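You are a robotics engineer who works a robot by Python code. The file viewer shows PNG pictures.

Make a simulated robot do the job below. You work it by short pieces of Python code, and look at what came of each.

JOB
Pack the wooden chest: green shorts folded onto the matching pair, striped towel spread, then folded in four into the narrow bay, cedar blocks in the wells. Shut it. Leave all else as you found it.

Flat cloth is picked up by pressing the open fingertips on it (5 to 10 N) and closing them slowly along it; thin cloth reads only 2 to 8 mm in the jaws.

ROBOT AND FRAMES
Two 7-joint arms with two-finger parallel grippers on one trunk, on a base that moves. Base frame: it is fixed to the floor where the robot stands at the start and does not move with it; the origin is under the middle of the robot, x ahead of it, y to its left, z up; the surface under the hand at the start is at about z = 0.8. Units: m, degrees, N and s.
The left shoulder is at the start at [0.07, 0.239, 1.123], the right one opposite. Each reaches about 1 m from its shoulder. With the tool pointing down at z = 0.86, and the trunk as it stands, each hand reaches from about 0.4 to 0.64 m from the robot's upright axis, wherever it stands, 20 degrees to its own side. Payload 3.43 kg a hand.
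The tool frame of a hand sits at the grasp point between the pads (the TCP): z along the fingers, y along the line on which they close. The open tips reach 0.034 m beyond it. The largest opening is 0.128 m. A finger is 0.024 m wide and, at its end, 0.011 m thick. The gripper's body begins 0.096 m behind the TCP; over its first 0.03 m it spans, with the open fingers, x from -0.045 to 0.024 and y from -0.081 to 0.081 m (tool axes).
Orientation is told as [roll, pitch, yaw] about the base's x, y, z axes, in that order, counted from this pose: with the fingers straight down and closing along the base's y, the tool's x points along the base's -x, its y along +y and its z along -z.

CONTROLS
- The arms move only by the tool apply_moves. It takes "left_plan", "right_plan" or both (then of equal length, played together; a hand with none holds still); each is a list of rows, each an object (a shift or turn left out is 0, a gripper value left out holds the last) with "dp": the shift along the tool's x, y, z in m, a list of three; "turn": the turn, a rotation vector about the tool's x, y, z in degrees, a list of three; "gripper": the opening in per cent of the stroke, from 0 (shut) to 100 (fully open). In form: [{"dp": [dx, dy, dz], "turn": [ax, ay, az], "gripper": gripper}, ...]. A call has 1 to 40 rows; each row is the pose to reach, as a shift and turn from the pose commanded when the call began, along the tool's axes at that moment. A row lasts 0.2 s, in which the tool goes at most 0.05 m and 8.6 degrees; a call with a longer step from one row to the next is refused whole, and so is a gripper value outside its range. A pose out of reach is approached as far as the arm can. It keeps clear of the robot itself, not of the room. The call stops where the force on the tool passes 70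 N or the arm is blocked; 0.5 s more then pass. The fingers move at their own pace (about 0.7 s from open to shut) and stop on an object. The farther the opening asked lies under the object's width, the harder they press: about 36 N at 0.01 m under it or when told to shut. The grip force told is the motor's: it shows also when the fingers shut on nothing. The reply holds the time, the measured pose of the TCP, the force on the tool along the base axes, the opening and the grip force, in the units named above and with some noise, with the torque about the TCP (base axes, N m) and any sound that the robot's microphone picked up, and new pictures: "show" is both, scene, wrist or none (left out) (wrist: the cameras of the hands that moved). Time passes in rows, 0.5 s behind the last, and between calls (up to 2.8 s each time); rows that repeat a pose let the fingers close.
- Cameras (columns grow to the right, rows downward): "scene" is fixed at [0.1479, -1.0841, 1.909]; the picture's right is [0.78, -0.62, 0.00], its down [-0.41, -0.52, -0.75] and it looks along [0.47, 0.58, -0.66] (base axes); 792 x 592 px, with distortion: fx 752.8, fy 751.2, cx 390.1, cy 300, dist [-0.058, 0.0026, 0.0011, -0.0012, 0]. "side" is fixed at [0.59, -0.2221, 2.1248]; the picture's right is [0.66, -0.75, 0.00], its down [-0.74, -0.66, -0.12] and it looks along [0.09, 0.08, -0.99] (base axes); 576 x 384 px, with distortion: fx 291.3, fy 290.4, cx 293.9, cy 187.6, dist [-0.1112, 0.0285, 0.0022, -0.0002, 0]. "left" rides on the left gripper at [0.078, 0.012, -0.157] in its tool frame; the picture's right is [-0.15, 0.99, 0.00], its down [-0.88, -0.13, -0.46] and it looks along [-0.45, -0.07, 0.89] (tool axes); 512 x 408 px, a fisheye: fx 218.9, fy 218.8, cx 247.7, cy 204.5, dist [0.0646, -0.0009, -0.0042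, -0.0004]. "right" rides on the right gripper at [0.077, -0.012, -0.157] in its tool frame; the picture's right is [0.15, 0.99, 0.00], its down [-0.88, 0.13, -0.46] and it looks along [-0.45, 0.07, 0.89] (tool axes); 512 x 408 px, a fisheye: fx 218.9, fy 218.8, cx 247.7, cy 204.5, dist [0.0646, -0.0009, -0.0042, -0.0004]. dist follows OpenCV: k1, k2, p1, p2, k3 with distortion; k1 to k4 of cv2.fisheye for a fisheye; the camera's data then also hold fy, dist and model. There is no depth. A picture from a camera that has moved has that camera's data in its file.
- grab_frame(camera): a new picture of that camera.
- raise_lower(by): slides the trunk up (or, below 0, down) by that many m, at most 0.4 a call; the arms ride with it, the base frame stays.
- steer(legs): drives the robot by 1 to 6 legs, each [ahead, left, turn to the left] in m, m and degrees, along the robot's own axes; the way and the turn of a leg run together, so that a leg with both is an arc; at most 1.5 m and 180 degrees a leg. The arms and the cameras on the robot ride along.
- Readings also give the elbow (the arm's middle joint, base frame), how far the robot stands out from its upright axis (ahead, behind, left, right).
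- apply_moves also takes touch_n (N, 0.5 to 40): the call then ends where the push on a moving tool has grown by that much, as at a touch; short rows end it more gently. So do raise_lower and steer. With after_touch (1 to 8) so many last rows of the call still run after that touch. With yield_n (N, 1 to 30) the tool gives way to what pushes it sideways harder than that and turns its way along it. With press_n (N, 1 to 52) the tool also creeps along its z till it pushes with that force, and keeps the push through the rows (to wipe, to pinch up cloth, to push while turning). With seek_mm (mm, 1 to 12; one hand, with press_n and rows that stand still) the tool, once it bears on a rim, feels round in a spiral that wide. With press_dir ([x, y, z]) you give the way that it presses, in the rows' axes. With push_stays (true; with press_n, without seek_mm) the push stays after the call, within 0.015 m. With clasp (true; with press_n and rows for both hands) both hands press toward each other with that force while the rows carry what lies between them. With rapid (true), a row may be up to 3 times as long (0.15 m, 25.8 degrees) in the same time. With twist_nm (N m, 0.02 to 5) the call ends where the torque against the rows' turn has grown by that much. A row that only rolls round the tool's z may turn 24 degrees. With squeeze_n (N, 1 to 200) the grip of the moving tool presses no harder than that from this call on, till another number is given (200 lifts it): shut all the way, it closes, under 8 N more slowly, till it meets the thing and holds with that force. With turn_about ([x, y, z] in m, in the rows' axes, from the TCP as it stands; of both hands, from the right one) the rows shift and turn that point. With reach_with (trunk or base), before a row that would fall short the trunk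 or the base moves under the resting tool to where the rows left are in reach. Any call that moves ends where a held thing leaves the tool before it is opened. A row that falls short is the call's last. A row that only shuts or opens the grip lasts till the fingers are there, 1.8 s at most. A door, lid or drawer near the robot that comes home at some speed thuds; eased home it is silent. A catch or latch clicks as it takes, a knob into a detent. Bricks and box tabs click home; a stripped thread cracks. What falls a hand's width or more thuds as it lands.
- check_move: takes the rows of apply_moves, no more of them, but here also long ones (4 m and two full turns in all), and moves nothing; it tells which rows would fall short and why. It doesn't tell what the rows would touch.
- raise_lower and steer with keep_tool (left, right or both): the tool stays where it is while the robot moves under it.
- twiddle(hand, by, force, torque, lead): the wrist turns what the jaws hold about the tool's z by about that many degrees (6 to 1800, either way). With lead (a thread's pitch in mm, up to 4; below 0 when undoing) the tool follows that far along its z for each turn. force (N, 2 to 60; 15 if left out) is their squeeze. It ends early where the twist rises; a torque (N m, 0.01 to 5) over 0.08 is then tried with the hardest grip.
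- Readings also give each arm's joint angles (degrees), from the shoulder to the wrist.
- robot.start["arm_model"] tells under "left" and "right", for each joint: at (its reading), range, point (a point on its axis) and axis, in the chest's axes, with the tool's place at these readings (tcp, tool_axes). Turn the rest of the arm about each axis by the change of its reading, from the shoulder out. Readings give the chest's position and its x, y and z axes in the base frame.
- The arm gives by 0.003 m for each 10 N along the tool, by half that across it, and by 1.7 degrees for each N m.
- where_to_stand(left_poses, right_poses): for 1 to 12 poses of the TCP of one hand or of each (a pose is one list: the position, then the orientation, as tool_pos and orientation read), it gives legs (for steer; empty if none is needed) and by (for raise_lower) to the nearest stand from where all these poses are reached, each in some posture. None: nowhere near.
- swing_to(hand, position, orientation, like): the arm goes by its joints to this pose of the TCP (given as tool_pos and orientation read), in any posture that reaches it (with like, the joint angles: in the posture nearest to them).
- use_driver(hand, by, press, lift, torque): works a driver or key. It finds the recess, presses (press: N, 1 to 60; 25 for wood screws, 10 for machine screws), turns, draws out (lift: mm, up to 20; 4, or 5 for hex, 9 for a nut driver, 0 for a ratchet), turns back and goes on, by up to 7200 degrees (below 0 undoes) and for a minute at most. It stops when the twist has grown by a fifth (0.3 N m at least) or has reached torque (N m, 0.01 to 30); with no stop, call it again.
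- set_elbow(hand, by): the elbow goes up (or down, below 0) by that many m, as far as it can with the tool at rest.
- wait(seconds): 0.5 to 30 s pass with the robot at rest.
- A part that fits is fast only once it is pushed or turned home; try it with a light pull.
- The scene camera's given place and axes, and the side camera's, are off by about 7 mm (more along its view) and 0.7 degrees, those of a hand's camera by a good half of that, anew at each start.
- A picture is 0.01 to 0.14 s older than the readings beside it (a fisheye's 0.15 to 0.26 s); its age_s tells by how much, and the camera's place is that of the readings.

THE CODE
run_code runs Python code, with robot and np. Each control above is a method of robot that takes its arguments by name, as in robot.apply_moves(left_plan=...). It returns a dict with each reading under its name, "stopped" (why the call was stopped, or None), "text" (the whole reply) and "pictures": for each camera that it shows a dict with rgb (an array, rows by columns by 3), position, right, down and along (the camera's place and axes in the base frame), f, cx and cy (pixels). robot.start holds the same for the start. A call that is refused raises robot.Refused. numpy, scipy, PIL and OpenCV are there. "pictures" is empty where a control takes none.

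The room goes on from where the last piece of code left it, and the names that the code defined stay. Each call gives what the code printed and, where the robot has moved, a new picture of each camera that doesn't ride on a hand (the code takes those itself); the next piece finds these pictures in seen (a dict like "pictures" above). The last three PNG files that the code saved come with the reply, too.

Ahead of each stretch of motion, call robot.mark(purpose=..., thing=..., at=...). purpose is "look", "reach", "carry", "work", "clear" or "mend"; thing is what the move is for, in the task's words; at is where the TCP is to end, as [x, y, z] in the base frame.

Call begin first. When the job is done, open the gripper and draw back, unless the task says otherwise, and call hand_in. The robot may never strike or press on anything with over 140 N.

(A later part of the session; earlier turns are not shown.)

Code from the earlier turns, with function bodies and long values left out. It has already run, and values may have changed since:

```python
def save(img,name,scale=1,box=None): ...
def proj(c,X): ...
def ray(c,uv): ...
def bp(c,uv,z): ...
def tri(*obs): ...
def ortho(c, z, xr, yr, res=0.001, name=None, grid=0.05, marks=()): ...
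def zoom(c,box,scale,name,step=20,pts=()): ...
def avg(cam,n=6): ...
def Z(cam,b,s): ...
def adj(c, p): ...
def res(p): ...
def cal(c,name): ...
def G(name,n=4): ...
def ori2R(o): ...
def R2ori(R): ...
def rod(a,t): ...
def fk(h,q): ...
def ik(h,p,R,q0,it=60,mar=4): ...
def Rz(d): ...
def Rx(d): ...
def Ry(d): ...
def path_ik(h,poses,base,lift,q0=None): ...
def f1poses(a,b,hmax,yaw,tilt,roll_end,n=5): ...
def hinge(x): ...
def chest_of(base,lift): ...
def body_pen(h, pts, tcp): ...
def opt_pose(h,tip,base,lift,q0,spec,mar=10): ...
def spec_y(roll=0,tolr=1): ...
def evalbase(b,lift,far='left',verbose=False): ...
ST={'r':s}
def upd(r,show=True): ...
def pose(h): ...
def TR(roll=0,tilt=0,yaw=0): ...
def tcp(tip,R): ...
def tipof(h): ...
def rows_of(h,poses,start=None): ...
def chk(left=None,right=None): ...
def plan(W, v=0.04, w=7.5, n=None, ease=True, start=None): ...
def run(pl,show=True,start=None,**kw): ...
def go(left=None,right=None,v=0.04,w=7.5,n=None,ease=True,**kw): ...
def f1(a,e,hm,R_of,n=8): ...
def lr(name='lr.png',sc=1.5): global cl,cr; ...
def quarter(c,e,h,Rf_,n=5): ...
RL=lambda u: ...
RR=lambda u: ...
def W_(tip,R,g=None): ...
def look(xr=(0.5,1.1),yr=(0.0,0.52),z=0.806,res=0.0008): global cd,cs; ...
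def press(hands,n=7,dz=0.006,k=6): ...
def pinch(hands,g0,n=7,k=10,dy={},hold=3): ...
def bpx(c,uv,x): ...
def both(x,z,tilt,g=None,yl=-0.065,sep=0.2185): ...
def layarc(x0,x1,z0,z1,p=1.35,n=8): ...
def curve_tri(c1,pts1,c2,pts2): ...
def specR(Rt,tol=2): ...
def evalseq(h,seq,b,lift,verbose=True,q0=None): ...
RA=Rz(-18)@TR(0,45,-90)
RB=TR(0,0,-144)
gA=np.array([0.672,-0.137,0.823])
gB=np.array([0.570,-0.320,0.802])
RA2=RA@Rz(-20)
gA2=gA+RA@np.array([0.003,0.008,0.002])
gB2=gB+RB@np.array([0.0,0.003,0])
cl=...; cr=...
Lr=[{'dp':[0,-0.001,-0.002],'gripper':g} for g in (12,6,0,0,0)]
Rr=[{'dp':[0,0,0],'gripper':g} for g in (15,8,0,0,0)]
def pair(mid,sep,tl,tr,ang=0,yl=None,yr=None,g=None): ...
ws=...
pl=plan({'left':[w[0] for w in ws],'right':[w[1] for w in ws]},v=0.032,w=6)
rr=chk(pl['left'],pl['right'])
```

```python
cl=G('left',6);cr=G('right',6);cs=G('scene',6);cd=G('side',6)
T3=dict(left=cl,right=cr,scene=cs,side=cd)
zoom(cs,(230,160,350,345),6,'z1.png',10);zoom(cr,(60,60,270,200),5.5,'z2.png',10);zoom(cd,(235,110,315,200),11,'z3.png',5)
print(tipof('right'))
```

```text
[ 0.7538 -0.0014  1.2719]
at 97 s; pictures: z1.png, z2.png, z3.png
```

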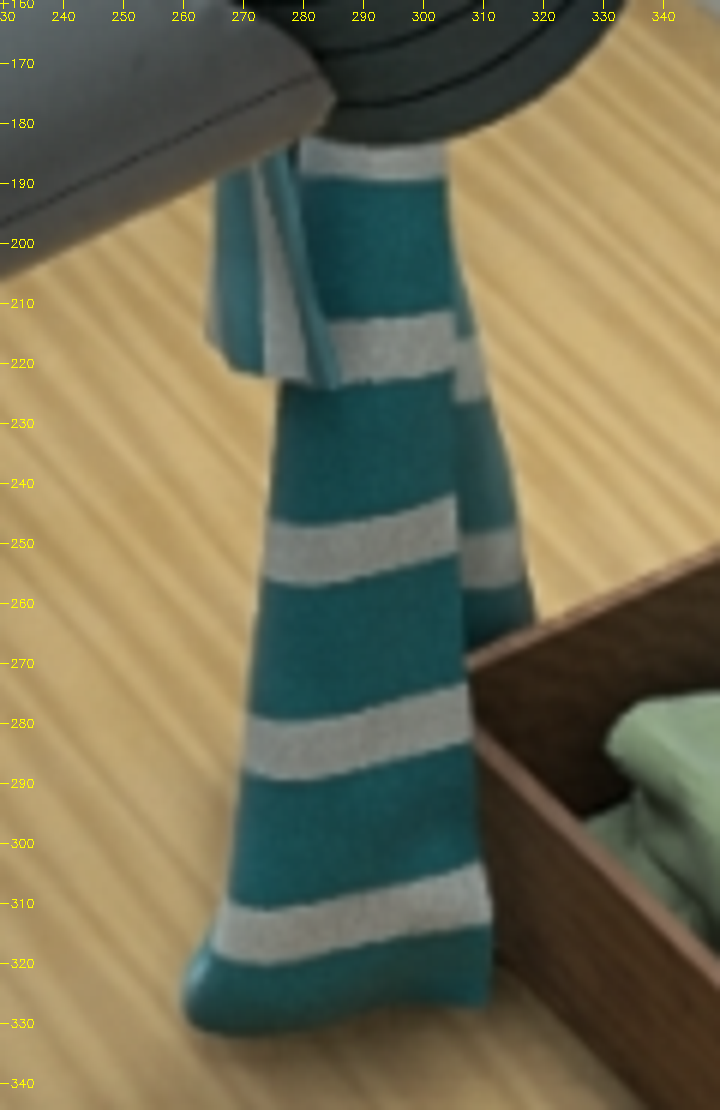

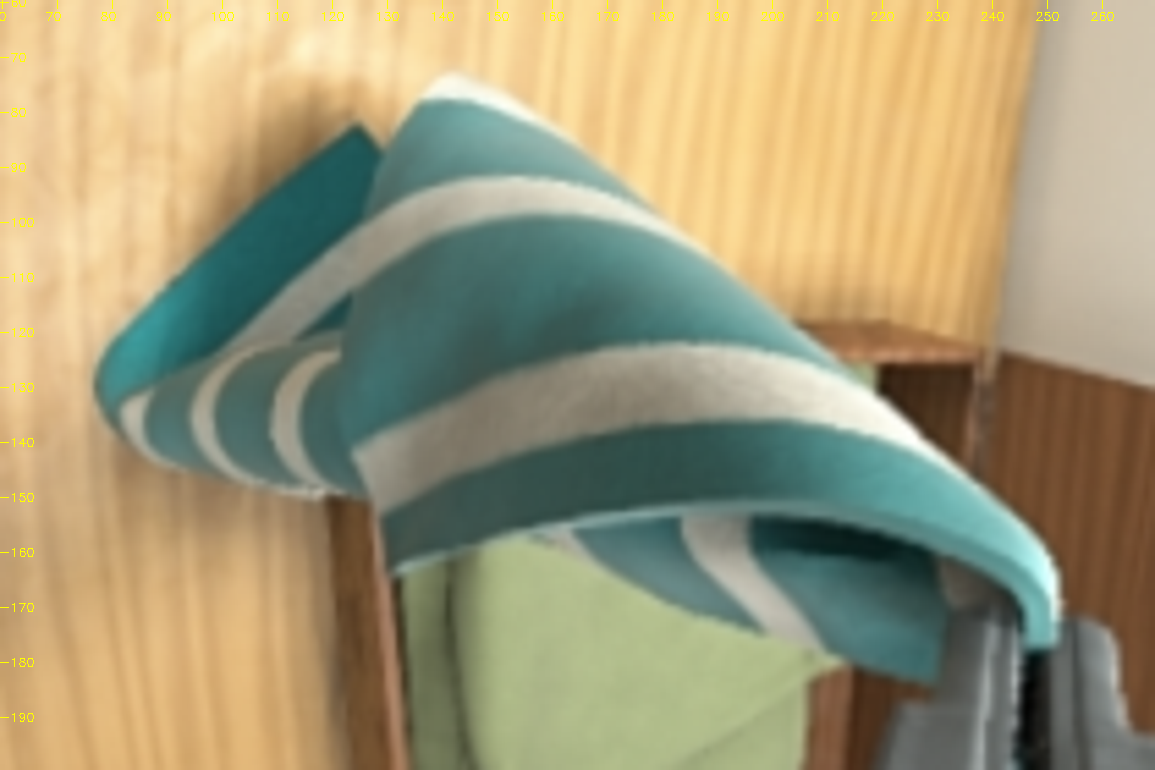

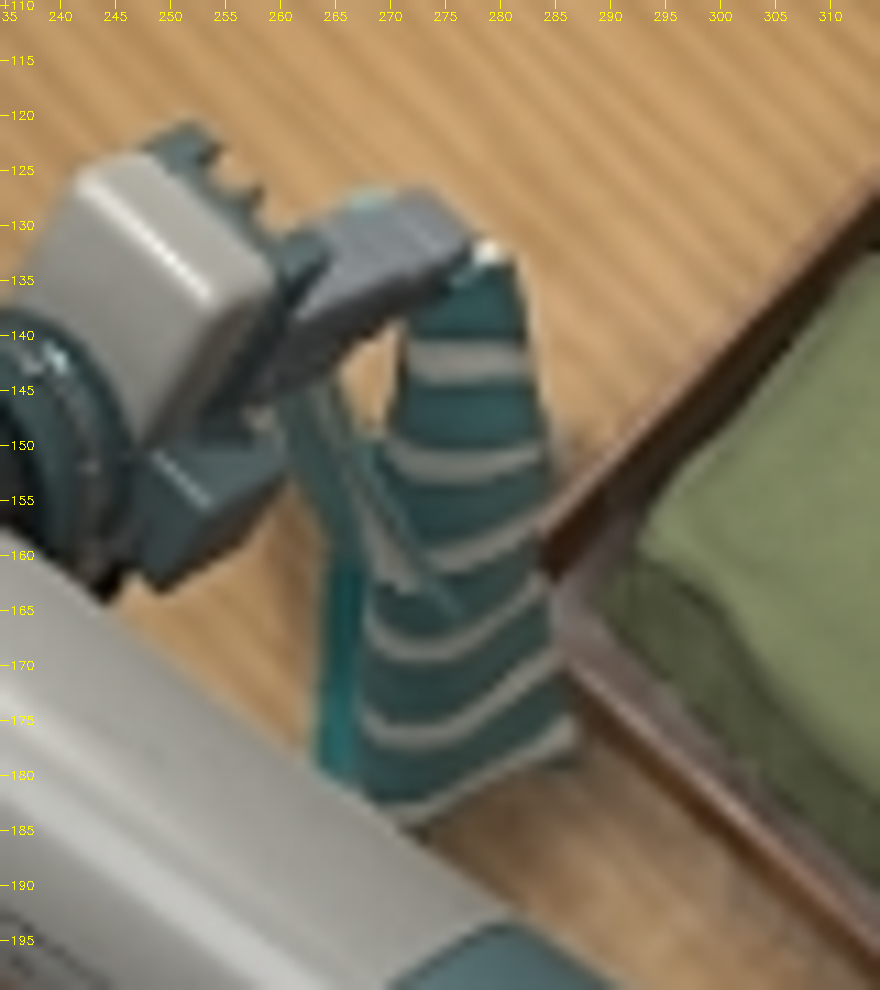

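```python
zoom(cl,(100,180,240,280),8,'z1.png',10)
```

```text
at 97 s; pictures: z1.png
```

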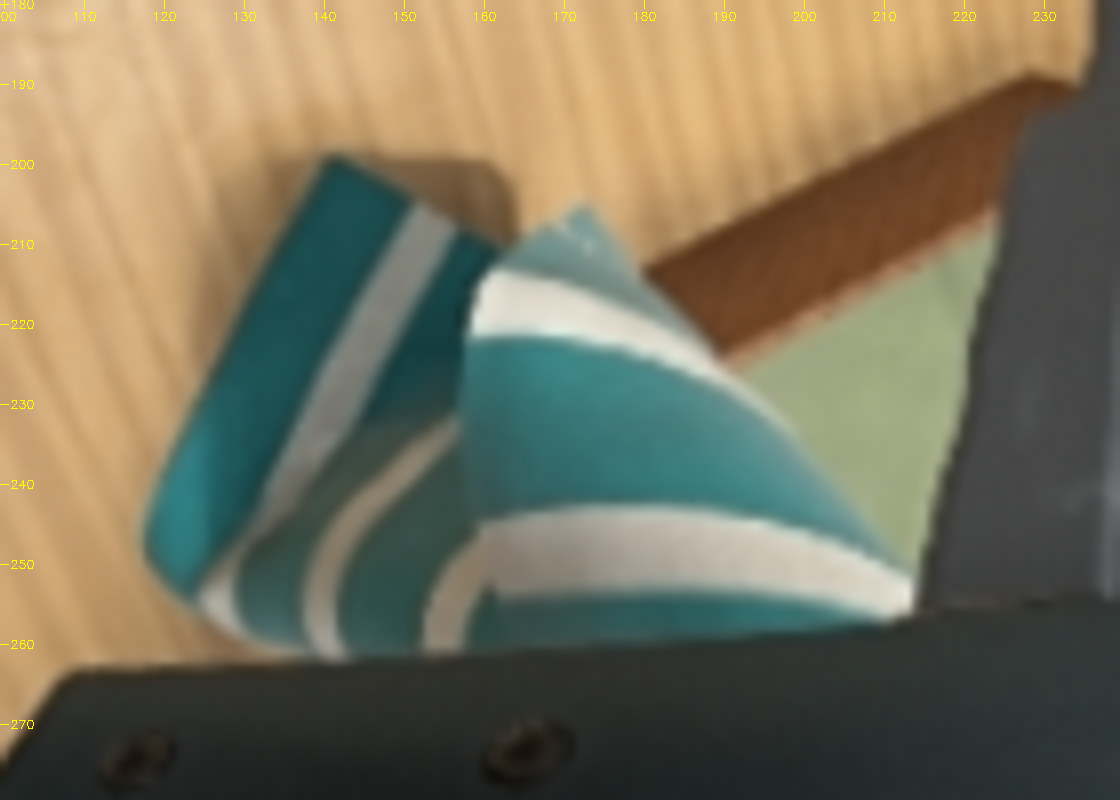

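```python
s3=Z(T3['scene'],(230,160),6);r3=Z(T3['right'],(60,60),5.5);d3=Z(T3['side'],(235,110),11);l3=Z(T3['left'],(100,180),8)
for k,o in {'A':[s3(342,388),r3(390,576),d3(458,615)],'As1':[s3(310,381),r3(378,514),d3(425,593)],'As2':[s3(265,378),r3(353,450),l3(477,522)],'As3':[r3(366,220),l3(467,340)],'As4':[r3(388,190),l3(490,268)],
 'D':[r3(357,124),l3(335,155)],'C':[s3(490,1005),d3(578,765)],'Cs':[s3(490,920),d3(573,735)],'spine':[s3(185,1010),r3(97,385),l3(143,540)]}.items():
    X,e=tri(*o);print(k,X,[x.tolist() for x in e])
```

```text
A [ 0.704  -0.0405  1.0535] [[-1.3, 0.1], [1.5, -0.7], [0.3, 0.4]]
As1 [ 0.7029 -0.024   1.047 ] [[-0.6, 0.3], [1.1, -0.0], [-0.0, 0.1]]
As2 [0.7095 0.0179 1.0092] [[0.6, 5.3], [2.6, -17.8], [4.8, 11.8]]
As3 [0.7409 0.054  0.9174] [[4.4, -0.2], [-3.4, 1.5]]
As4 [0.7571 0.0649 0.902 ] [[6.0, -0.4], [-4.5, 2.1]]
D [0.753  0.0921 0.8159] [[0.9, 0.0], [-0.7, 0.3]]
C [ 0.7165 -0.0749  0.7994] [[0.0, -0.0], [-0.0, 0.0]]
Cs [ 0.7221 -0.0693  0.8328] [[-0.4, 0.1], [0.2, -0.1]]
spine [ 0.6312 -0.0113  0.8002] [[0.4, 0.1], [0.4, -0.7], [-0.4, 0.7]]
at 97 s; pictures: none, as the robot has not moved
```

```python
def tryR(end,yaw,tilt):
    ws=[W_([0.735,0.04,1.31],TR(0,30,-95)),W_([0.71,0.10,end[2]],Rz(yaw*0.4)@TR(0,15,-90)),W_(end,Rz(yaw)@TR(0,tilt,-90))]
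    pl=plan({'right':ws},v=0.025,w=7)
    return pl
Lpark=W_([0.66,0.46,1.15],TR(0,50,-90),30)
for end,yaw,tilt in [([0.70,0.15,1.33],-130,0),([0.68,0.12,1.32],-130,0),([0.68,0.12,1.28],-130,0),([0.68,0.12,1.32],-130,-10)]:
    pl=tryR(end,yaw,tilt);n=len(pl['right']);pL=plan({'left':[Lpark]},n=n//2)['left'];pL=pL+[pL[-1]]*(n-len(pL))
    print(end,yaw,tilt,n);chk(pL,pl['right'])
```

```text
[0.7, 0.15, 1.33] -130 0 23
left hand would fall short: row 8, 9, 10, 11, 12, 13, 14, 15, 16, 17, 18, 19, 20, 21, 22, 23 (row 8: joint 4 at its end (1 is at the shoulder); short by 0.031 m and 1.0 degrees; the last pose is in reach with the trunk moved by -0.1 m; with reach_with the robot looks for a place from which the rows are in reach)
[0.68, 0.12, 1.32] -130 0 23
left hand would fall short: row 8, 9, 10, 11, 12, 13, 14, 15, 16, 17, 18, 19, 20, 21, 22, 23 (row 8: joint 4 at its end (1 is at the shoulder); short by 0.031 m and 1.0 degrees; the last pose is in reach with the trunk moved by -0.1 m; with reach_with the robot looks for a place from which the rows are in reach)
[0.68, 0.12, 1.28] -130 0 23
left hand would fall short: row 8, 9, 10, 11, 12, 13, 14, 15, 16, 17, 18, 19, 20, 21, 22, 23 (row 8: joint 4 at its end (1 is at the shoulder); short by 0.031 m and 1.0 degrees; the last pose is in reach with the trunk moved by -0.1 m; with reach_with the robot looks for a place from which the rows are in reach)
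[0.68, 0.12, 1.32] -130 -10 24
left hand would fall short: row 8, 9, 10, 11, 12, 13, 14, 15, 16, 17, 18, 19, 20, 21, 22, 23, 24 (row 8: joint 4 at its end (1 is at the shoulder); short by 0.01 m and 0.0 degrees; the last pose is in reach with the trunk moved by -0.1 m; with reach_with the robot looks for a place from which the rows are in reach)
at 97 s; pictures: scene, side
```

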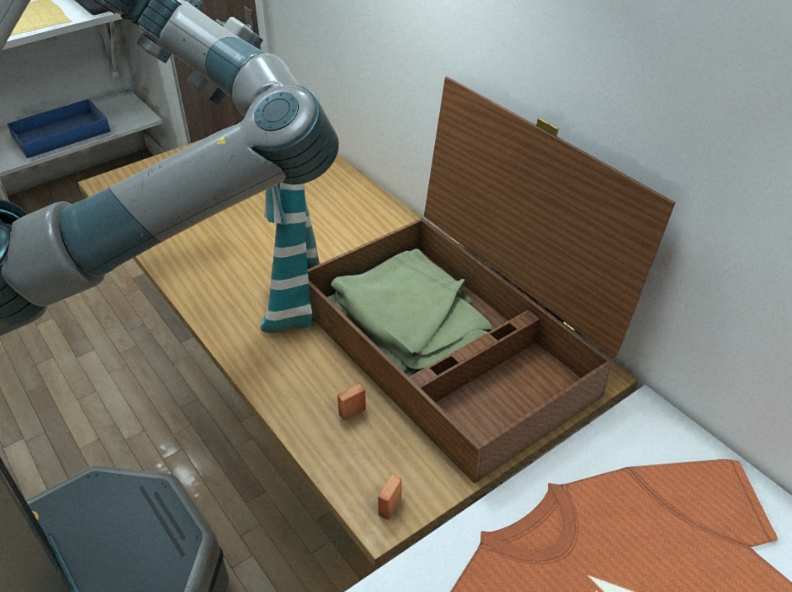

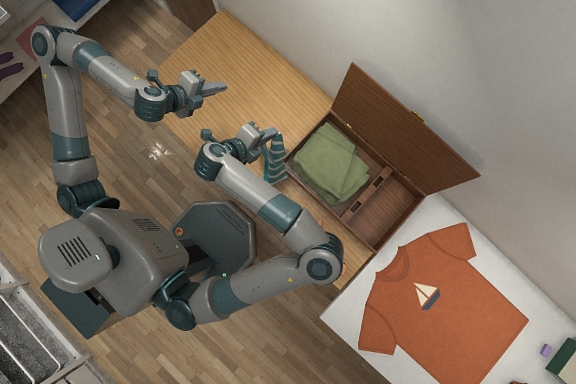

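```python
def frame(z,x):
    z=np.array(z,float);z/=np.linalg.norm(z);x=np.array(x,float);x-=z*(x@z);x/=np.linalg.norm(x);return np.stack([x,np.cross(z,x),z],1)
Bp=np.array([0.745,0.15,1.335]);yaw=-140
Aest=Bp+Rz(yaw)@np.array([-0.04,-0.04,-0.225])
RLp=frame(Rz(-56)@np.array([1,0,-0.36]),[0,0,-1]);print(Aest)
ws=[W_([0.725,0.04,1.315],TR(0,32,-95)),W_([0.72,0.115,1.335],Rz(yaw*0.35)@TR(0,14,-90)),W_(Bp,Rz(yaw)@TR(0,0,-90))]
pr=plan({'right':ws},v=0.02,w=7)['right']
pL=plan({'left':[W_([0.76,0.34,1.25],Rz(-18)@TR(-25,50,-90),20),W_(Aest-0.14*RLp[:,2],RLp,30)]},n=14)['left'];pL=pL+[pL[-1]]*(len(pr)-len(pL))
pl={'left':pL,'right':pr};print(len(pr));rr=chk(pL,pr)
if 'every row' in rr['text']:
    robot.mark(purpose='mend',thing='striped towel',at=pL[-1][0].tolist())
    run(pl)
```

```text
[0.7499 0.2064 1.11  ]
26
every row is in reach
t 103.7 stopped None base [0.1365, 0.0833, -0.3]
  left [0.6578, 0.3409, 1.1694] [0.6, -70.2, -56.6] F [1.0, -1.1, -0.2] w 0.0381 g 0.0 q [90.1, 85.7, -93.0, 131.8, 114.9, -19.9, -29.1]
  right [0.7443, 0.1477, 1.3697] [-0.2, 0.1, 129.9] F [0.4, -0.4, -1.2] w 0.0031 g 7.5 q [131.8, -2.3, -109.8, 57.6, -44.4, 96.7, 105.0]
  >> ["left joints allow a turn about the tool's z of: [140.0, -200.0]", "right joints allow a turn about the tool's z of: [80.0, -280.0]"]
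at 104 s; pictures: scene, side
```

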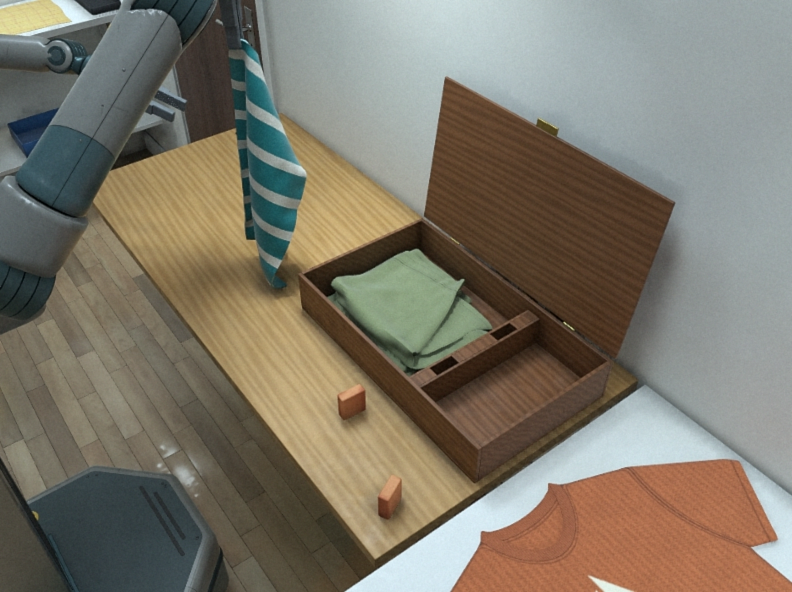

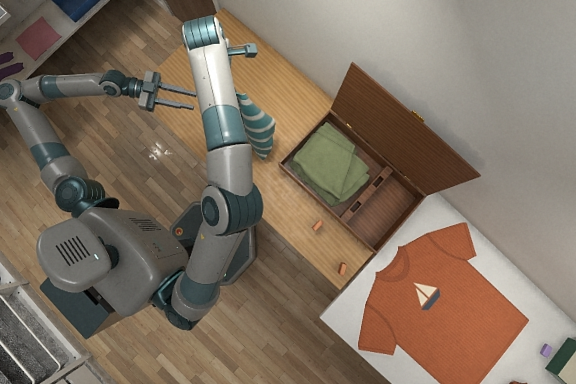

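```python
cl=G('left',6);cr=G('right',6);cs=G('scene',6);cd=G('side',6)
T4=dict(left=cl,right=cr,scene=cs,side=cd)
zoom(cs,(200,20,340,300),4,'z1.png',10);zoom(cr,(120,40,380,260),4,'z2.png',20);zoom(cl,(100,0,400,280),3.6,'z3.png',20)
```

```text
at 106 s; pictures: z1.png, z2.png, z3.png
```

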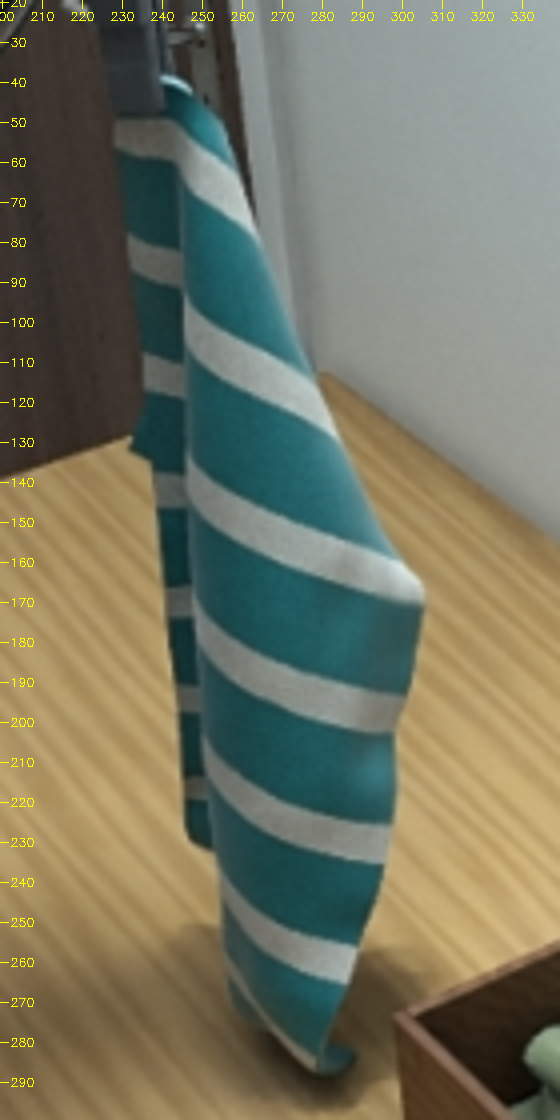

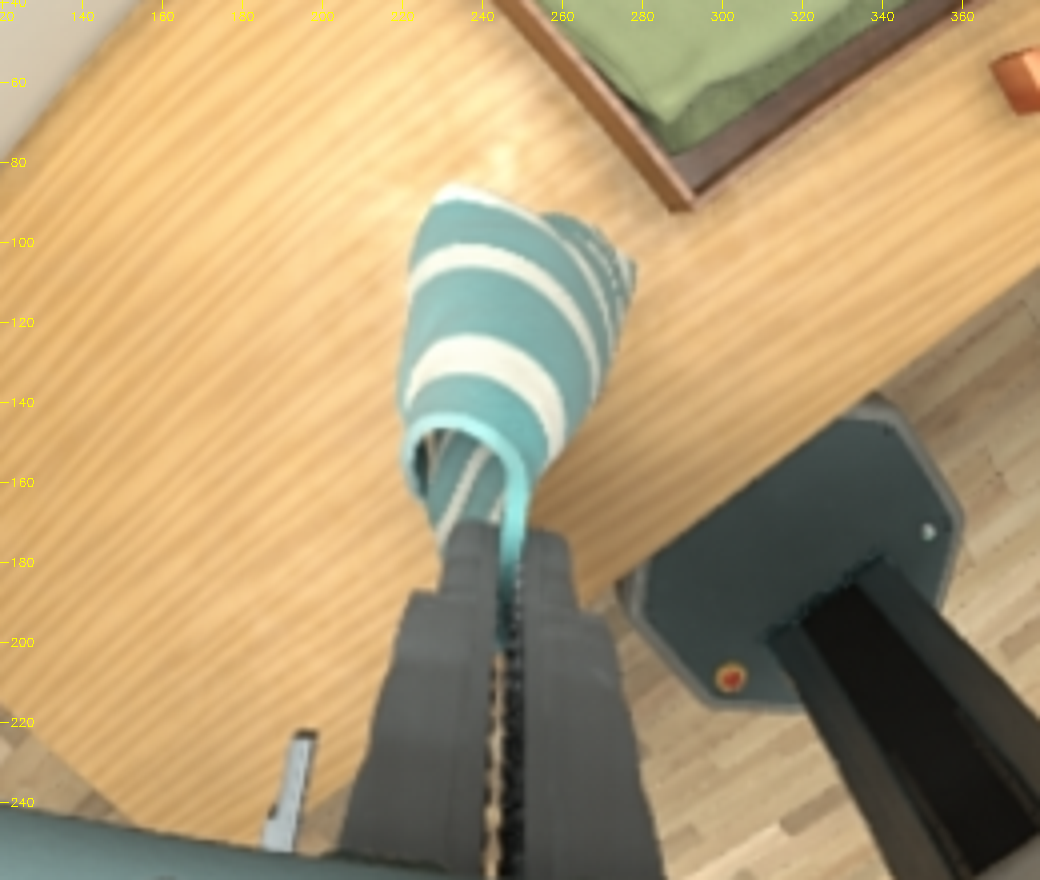

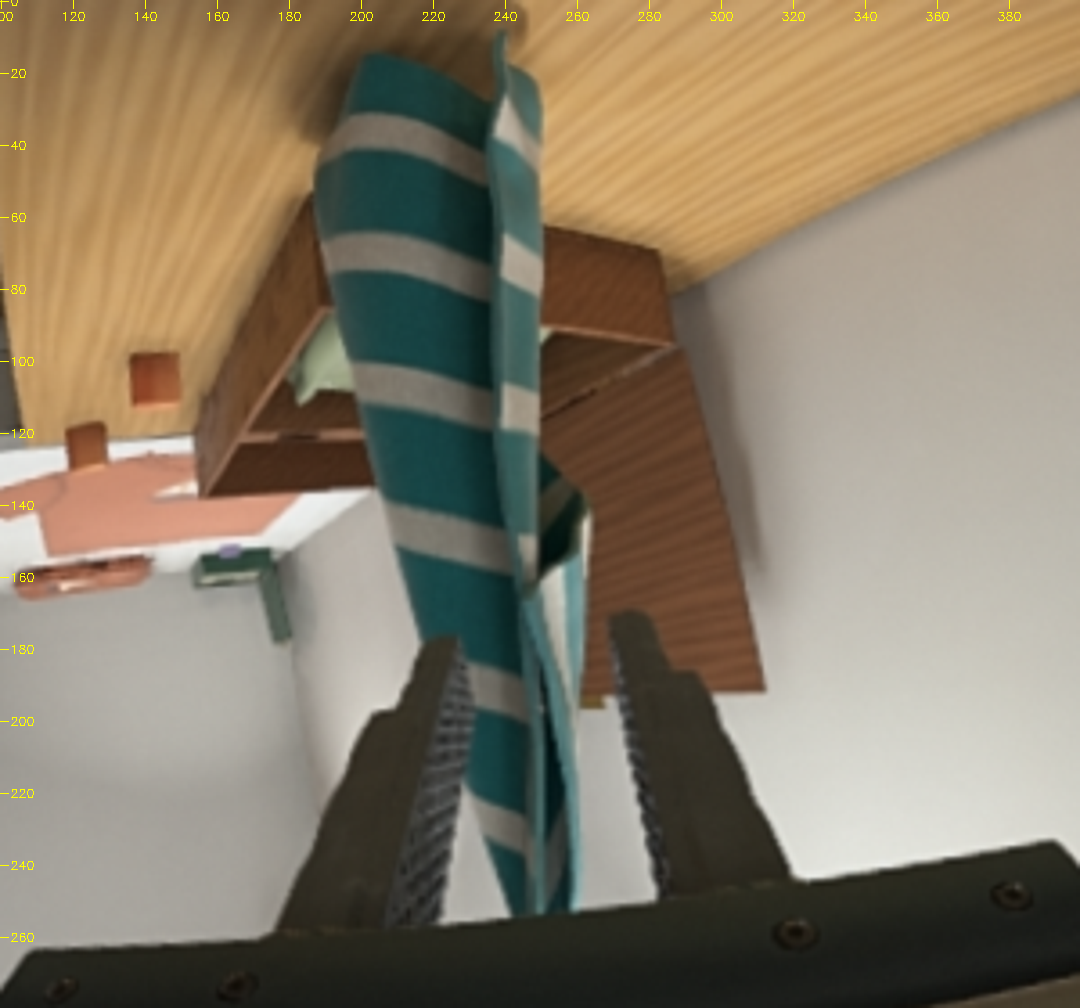

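```python
s4=Z(T4['scene'],(200,20),4);l4=Z(T4['left'],(100,0),3.6);r4=Z(T4['right'],(120,40),4)
zoom(cl,(220,110,290,260),7.5,'z1.png',10);zoom(cs,(215,60,265,170),10,'z2.png',10)
p,R=pose('left');tipL=tipof('left');print(tipL)
for k,o in {'A':[s4(128,450),l4(527,597)],'C':[s4(192,845),l4(503,30)],'e3t':[s4(142,352),l4(530,690)],'e3b':[s4(144,392),l4(527,722)],'e4t':[s4(153,473),l4(512,570)],'e4b':[s4(156,505),l4(507,535)],'e5t':[s4(165,587),l4(498,425)],'e5b':[s4(168,616),l4(497,385)],'nose':[s4(423,585),l4(588,512),r4(460,187)]}.items():
    X,e=tri(*o);print(k,X,R.T@(X-tipL),[x.tolist() for x in e])
```

```text
[0.6757 0.3144 1.1579]
A [0.7383 0.2065 1.1332] [-0.0189 -0.0085  0.1254] [[0.0, -0.1], [-0.1, -0.1]]
C [0.7517 0.2327 0.8609] [0.2422 0.0163 0.2044] [[0.8, -0.9], [-1.3, -0.9]]
e3t [0.7461 0.1934 1.1814] [-0.0694 -0.0092  0.1234] [[-0.4, 4.5], [3.4, 4.4]]
e3b [0.7412 0.1801 1.1831] [-0.074  -0.0206  0.1307] [[0.2, -3.1], [-2.3, -3.0]]
e4t [0.7426 0.1926 1.1216] [-0.0128 -0.0127  0.1424] [[-0.3, 1.1], [1.0, 1.0]]
e4b [0.7418 0.1923 1.1047] [ 0.0031 -0.0136  0.148 ] [[-0.1, 0.4], [0.4, 0.4]]
e5t [0.742  0.1962 1.0546] [ 0.0514 -0.0114  0.162 ] [[0.1, -0.2], [-0.2, -0.2]]
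e5b [0.7425 0.1984 1.0361] [ 0.0693 -0.0098  0.1669] [[0.2, -0.5], [-0.6, -0.5]]
nose [0.8433 0.1002 1.0715] [-0.0105  0.019   0.2845] [[-0.2, -4.1], [-4.2, -2.9], [-1.8, -1.7]]
at 106 s; pictures: z1.png, z2.png
```

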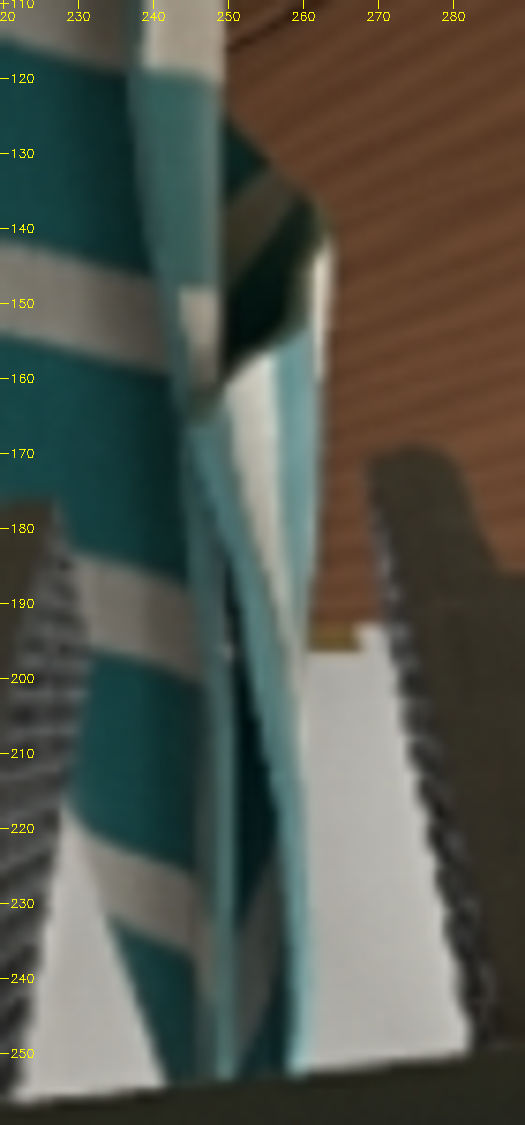

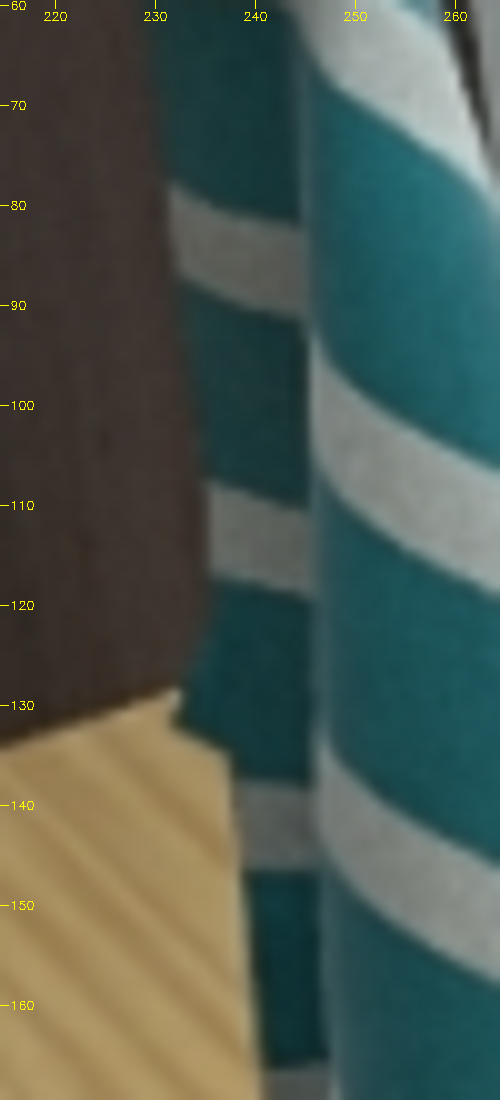

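```python
def fingerpts(h):
    p,R=pose(h);w=ST['r'][h+'_width']/2
    return [p+R@np.array([sx*0.012,sy*(w+t),0.034]) for sx in(-1,1) for sy in(-1,1) for t in (0,0.011)]
zoom(cs,(140,20,280,140),8,'z1.png',10,pts=fingerpts('right')+fingerpts('left'))
zoom(cd,(160,60,300,170),8,'z2.png',10,pts=fingerpts('left'))
```

```text
at 106 s; pictures: z1.png, z2.png
```

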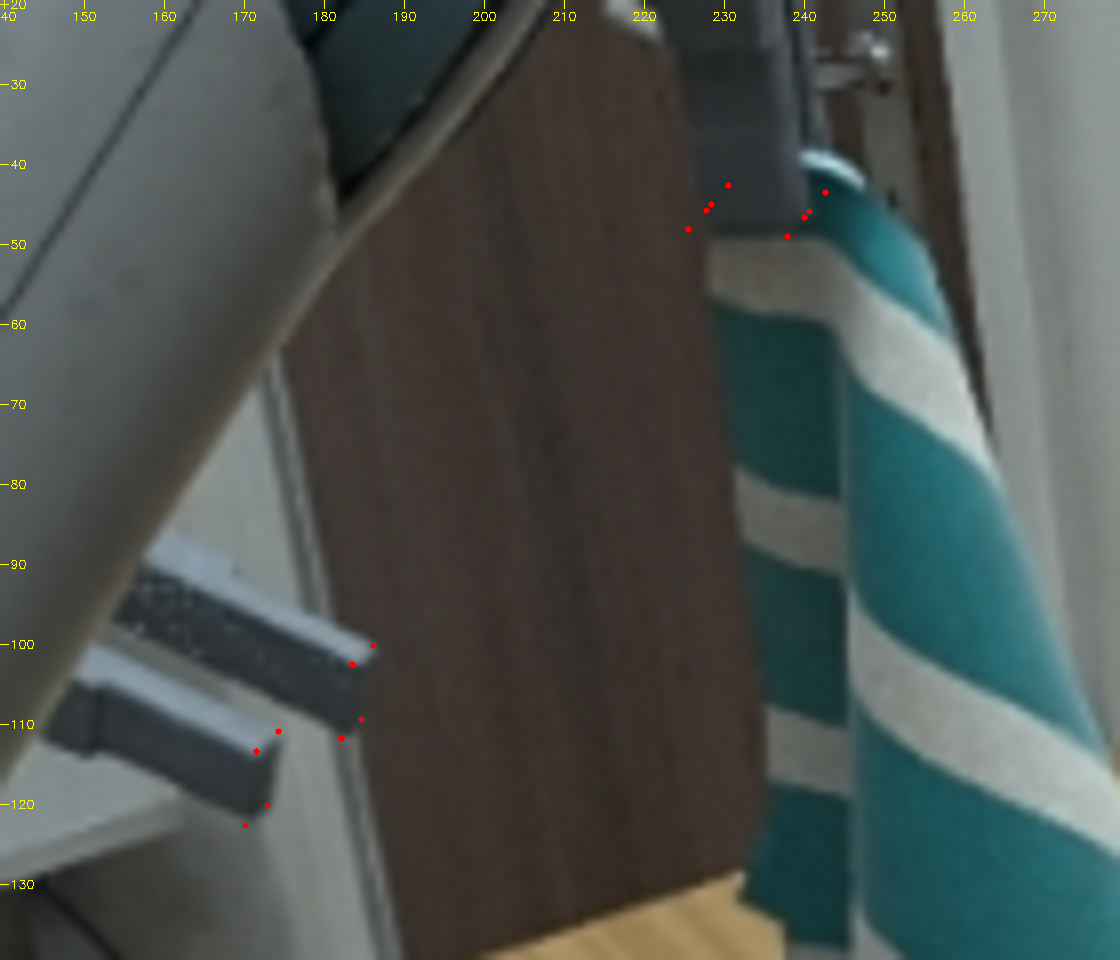

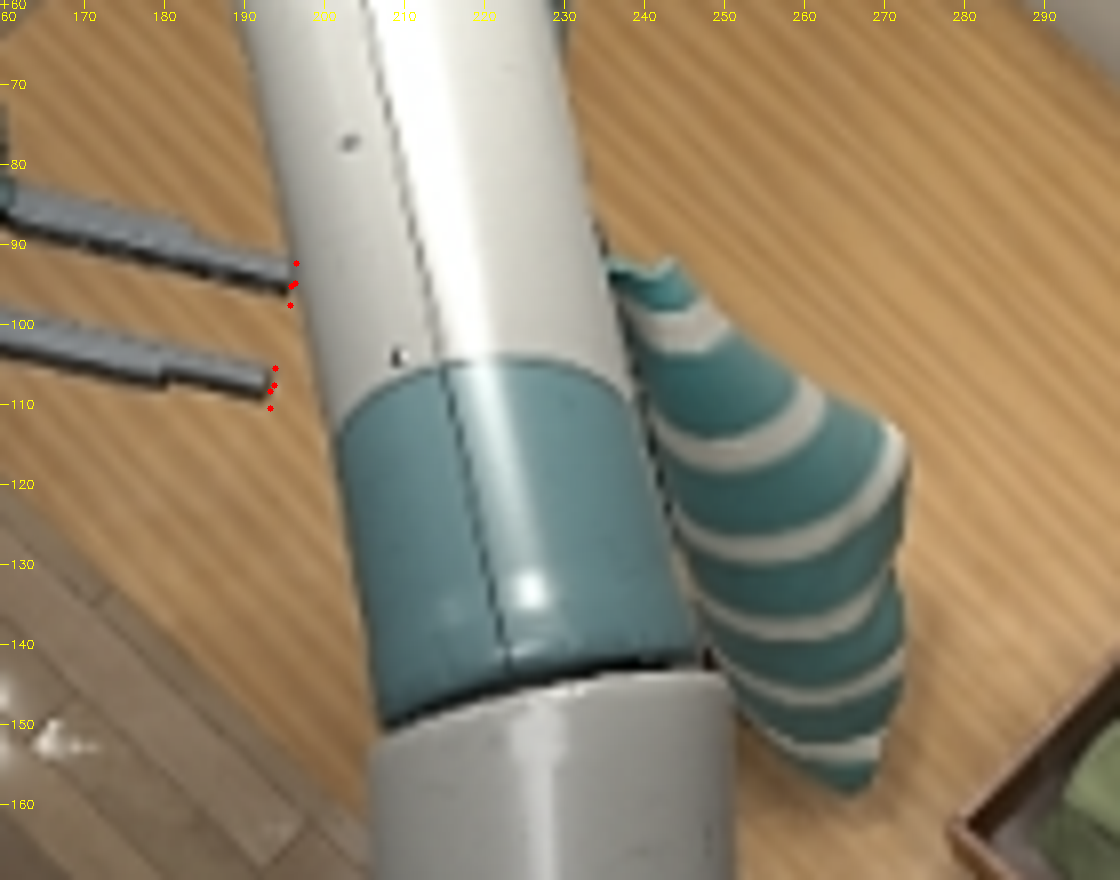

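```python
A4=np.array([0.7385,0.2068,1.1335])
RLg=frame(Rz(-52)@np.array([1,0,-0.16]),[0,0,-1])
g1=A4+RLg@np.array([-0.005,0.002,0.0105])
pl=plan({'left':[W_(g1-0.05*RLg[:,2],RLg,17),W_(g1,RLg,17)]},v=0.018)
rr=chk(pl['left'])
def look4():
    global cl,cs,cr
    cl=G('left',6);cs=G('scene',6);cr=G('right',2)
    zoom(cl,(190,100,310,260),6,'z1.png',10);zoom(cs,(190,70,300,180),8,'z2.png',10)
if 'every row' in rr['text']:
    run(pl);look4()
```

```text
every row is in reach
t 108.4 stopped None base [0.1365, 0.0833, -0.3]
  left [0.7262, 0.2252, 1.1424] [-0.2, -81.0, -51.7] F [1.3, -2.3, 0.3] w 0.022 g 0.2 q [59.0, 64.6, -67.6, 130.2, 35.2, -16.8, 41.5]
  right [0.7441, 0.1484, 1.3702] [-0.1, 0.1, 129.9] F [-0.5, -0.4, -0.9] w 0.0031 g 6.7 q [131.9, -2.5, -109.7, 57.3, -44.3, 96.9, 105.0]
  >> ["left joints allow a turn about the tool's z of: [320.0, -200.0]"]
at 109 s; pictures: scene, side, z1.png, z2.png
```

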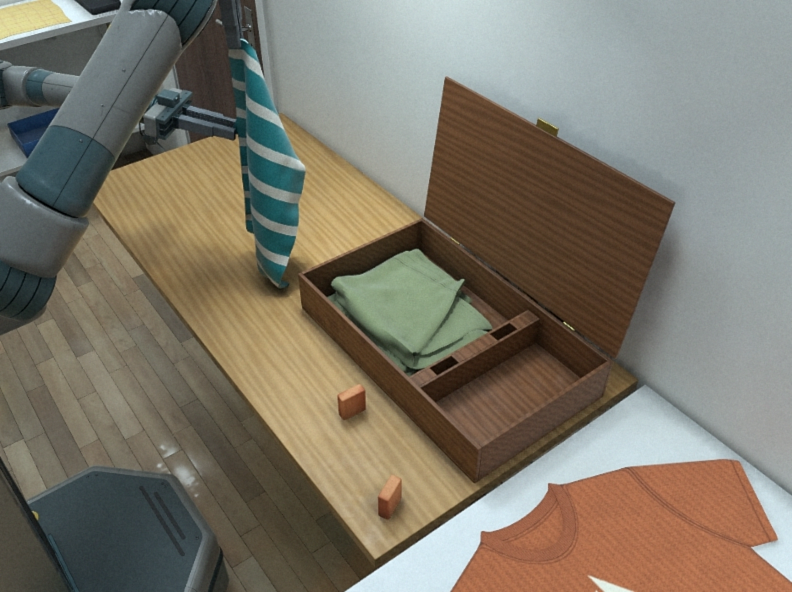

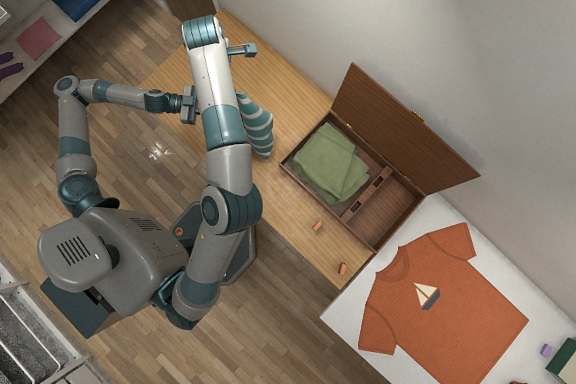

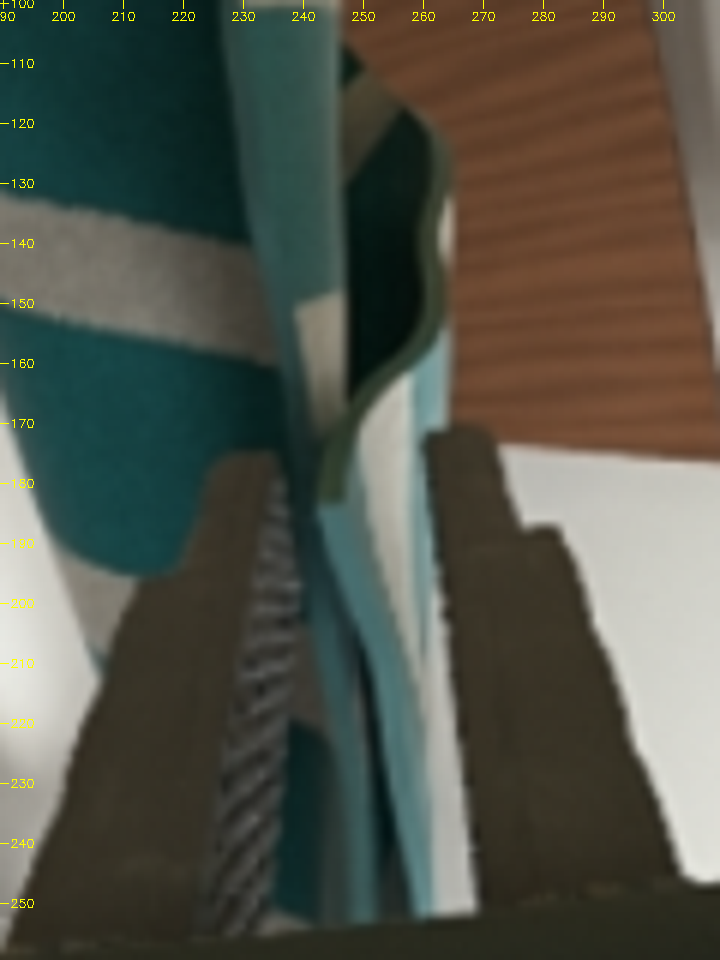

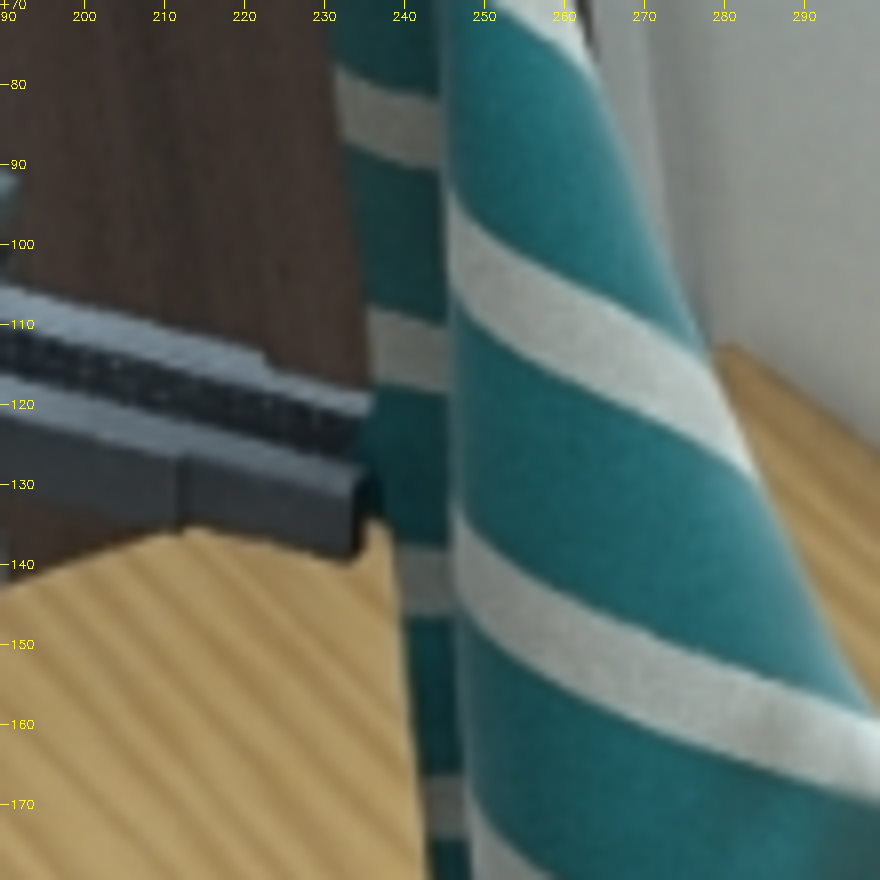

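```python
rows=[{'dp':[0,0,0.001],'gripper':8},{'dp':[0,0,0.001],'gripper':0},{'dp':[0,0,0.001],'gripper':0}]+[{'dp':[0,y,0.001+0.1*y],'gripper':0} for y in (0.005,0.014,0.025,0.035,0.04)]
upd(robot.apply_moves(left_plan=rows));look4()
zoom(cl,(170,80,310,260),5,'z1.png',10)
```

```text
t 112.4 stopped None base [0.1365, 0.0833, -0.3]
  left [0.7602, 0.2457, 1.1427] [-0.3, -81.3, -51.9] F [-0.3, -4.6, 3.8] w 0.0043 g 36.4 q [67.7, 65.3, -77.0, 123.3, 43.1, -9.1, 35.5]
  right [0.7443, 0.1488, 1.3688] [-0.2, 0.1, 129.9] F [0.4, 1.2, -4.8] w 0.0031 g 7.4 q [131.9, -2.5, -109.7, 57.6, -44.4, 96.6, 105.1]
  >> ["left joints allow a turn about the tool's z of: [330.0, -180.0]"]
at 113 s; pictures: scene, side, z2.png, z1.png
```

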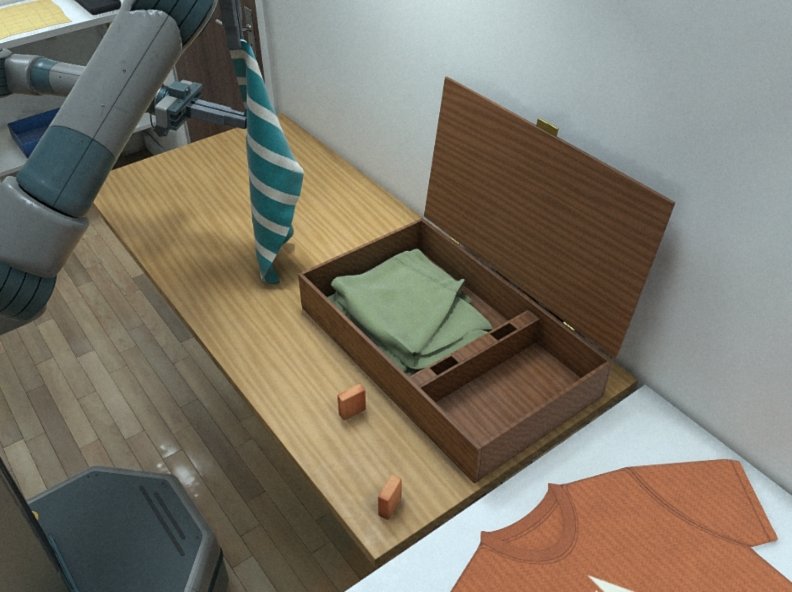

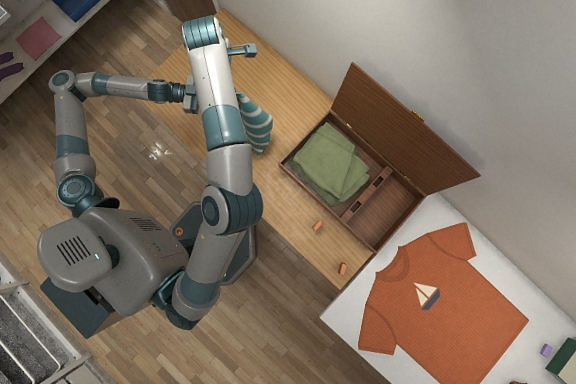

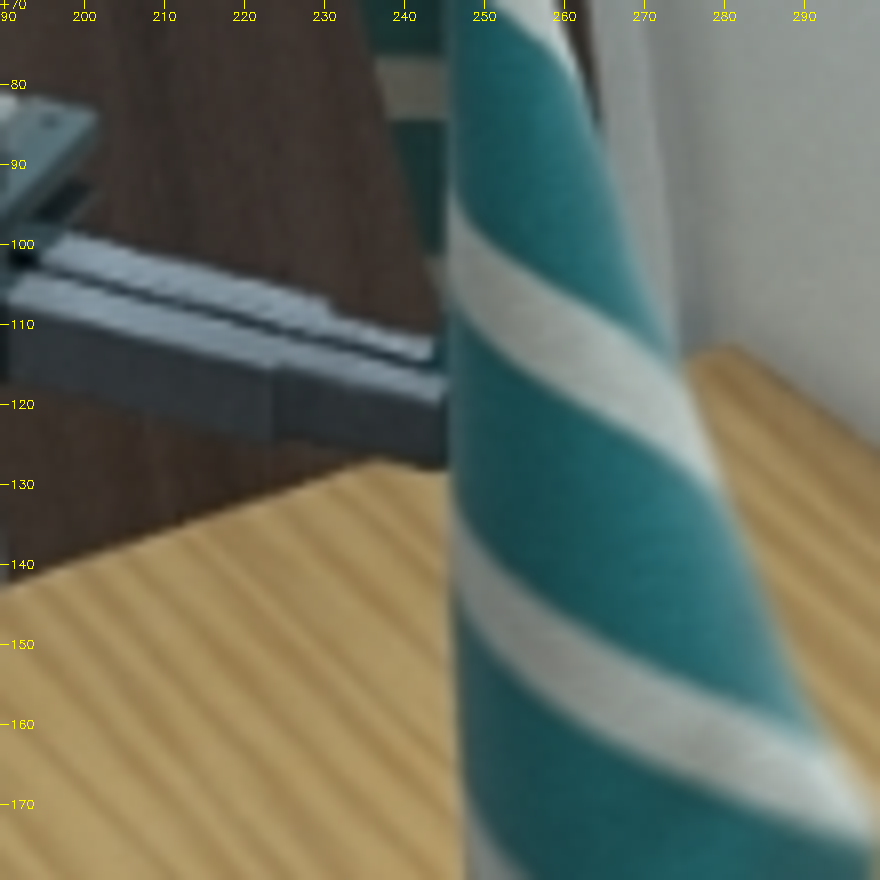

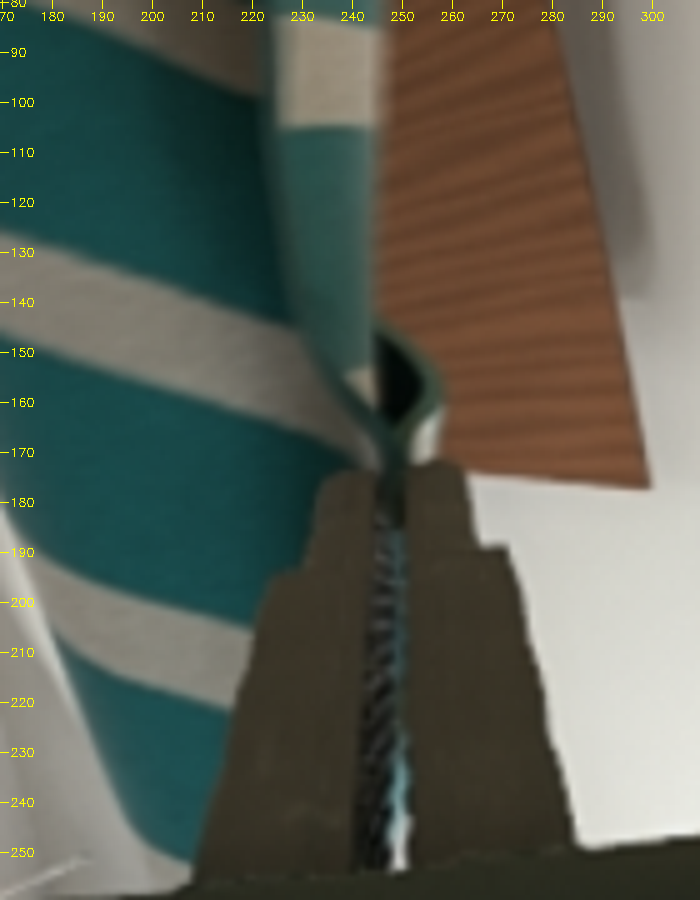

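```python
rows=[{'dp':[0,0,0],'gripper':10},{'dp':[0,0.002,-0.001],'gripper':10},{'dp':[0,0.004,-0.002],'gripper':10},{'dp':[0,0.004,-0.002],'gripper':10}]
upd(robot.apply_moves(left_plan=rows));look4()
zoom(cl,(170,80,310,260),5,'z1.png',10)
```

```text
t 117.8 stopped None base [0.1365, 0.0833, -0.3]
  left [0.7629, 0.2501, 1.1416] [-2.1, -81.1, -49.8] F [0.7, -2.1, -0.1] w 0.0133 g 0.1 q [68.6, 65.7, -78.1, 122.7, 44.0, -8.6, 35.1]
  right [0.7441, 0.1485, 1.3702] [-0.1, 0.1, 129.9] F [0.0, 0.2, -0.9] w 0.0031 g 7.4 q [132.0, -2.5, -109.7, 57.4, -44.3, 96.9, 105.0]
  >> ["left joints allow a turn about the tool's z of: [340.0, -180.0]"]
at 118 s; pictures: scene, side, z2.png, z1.png
```

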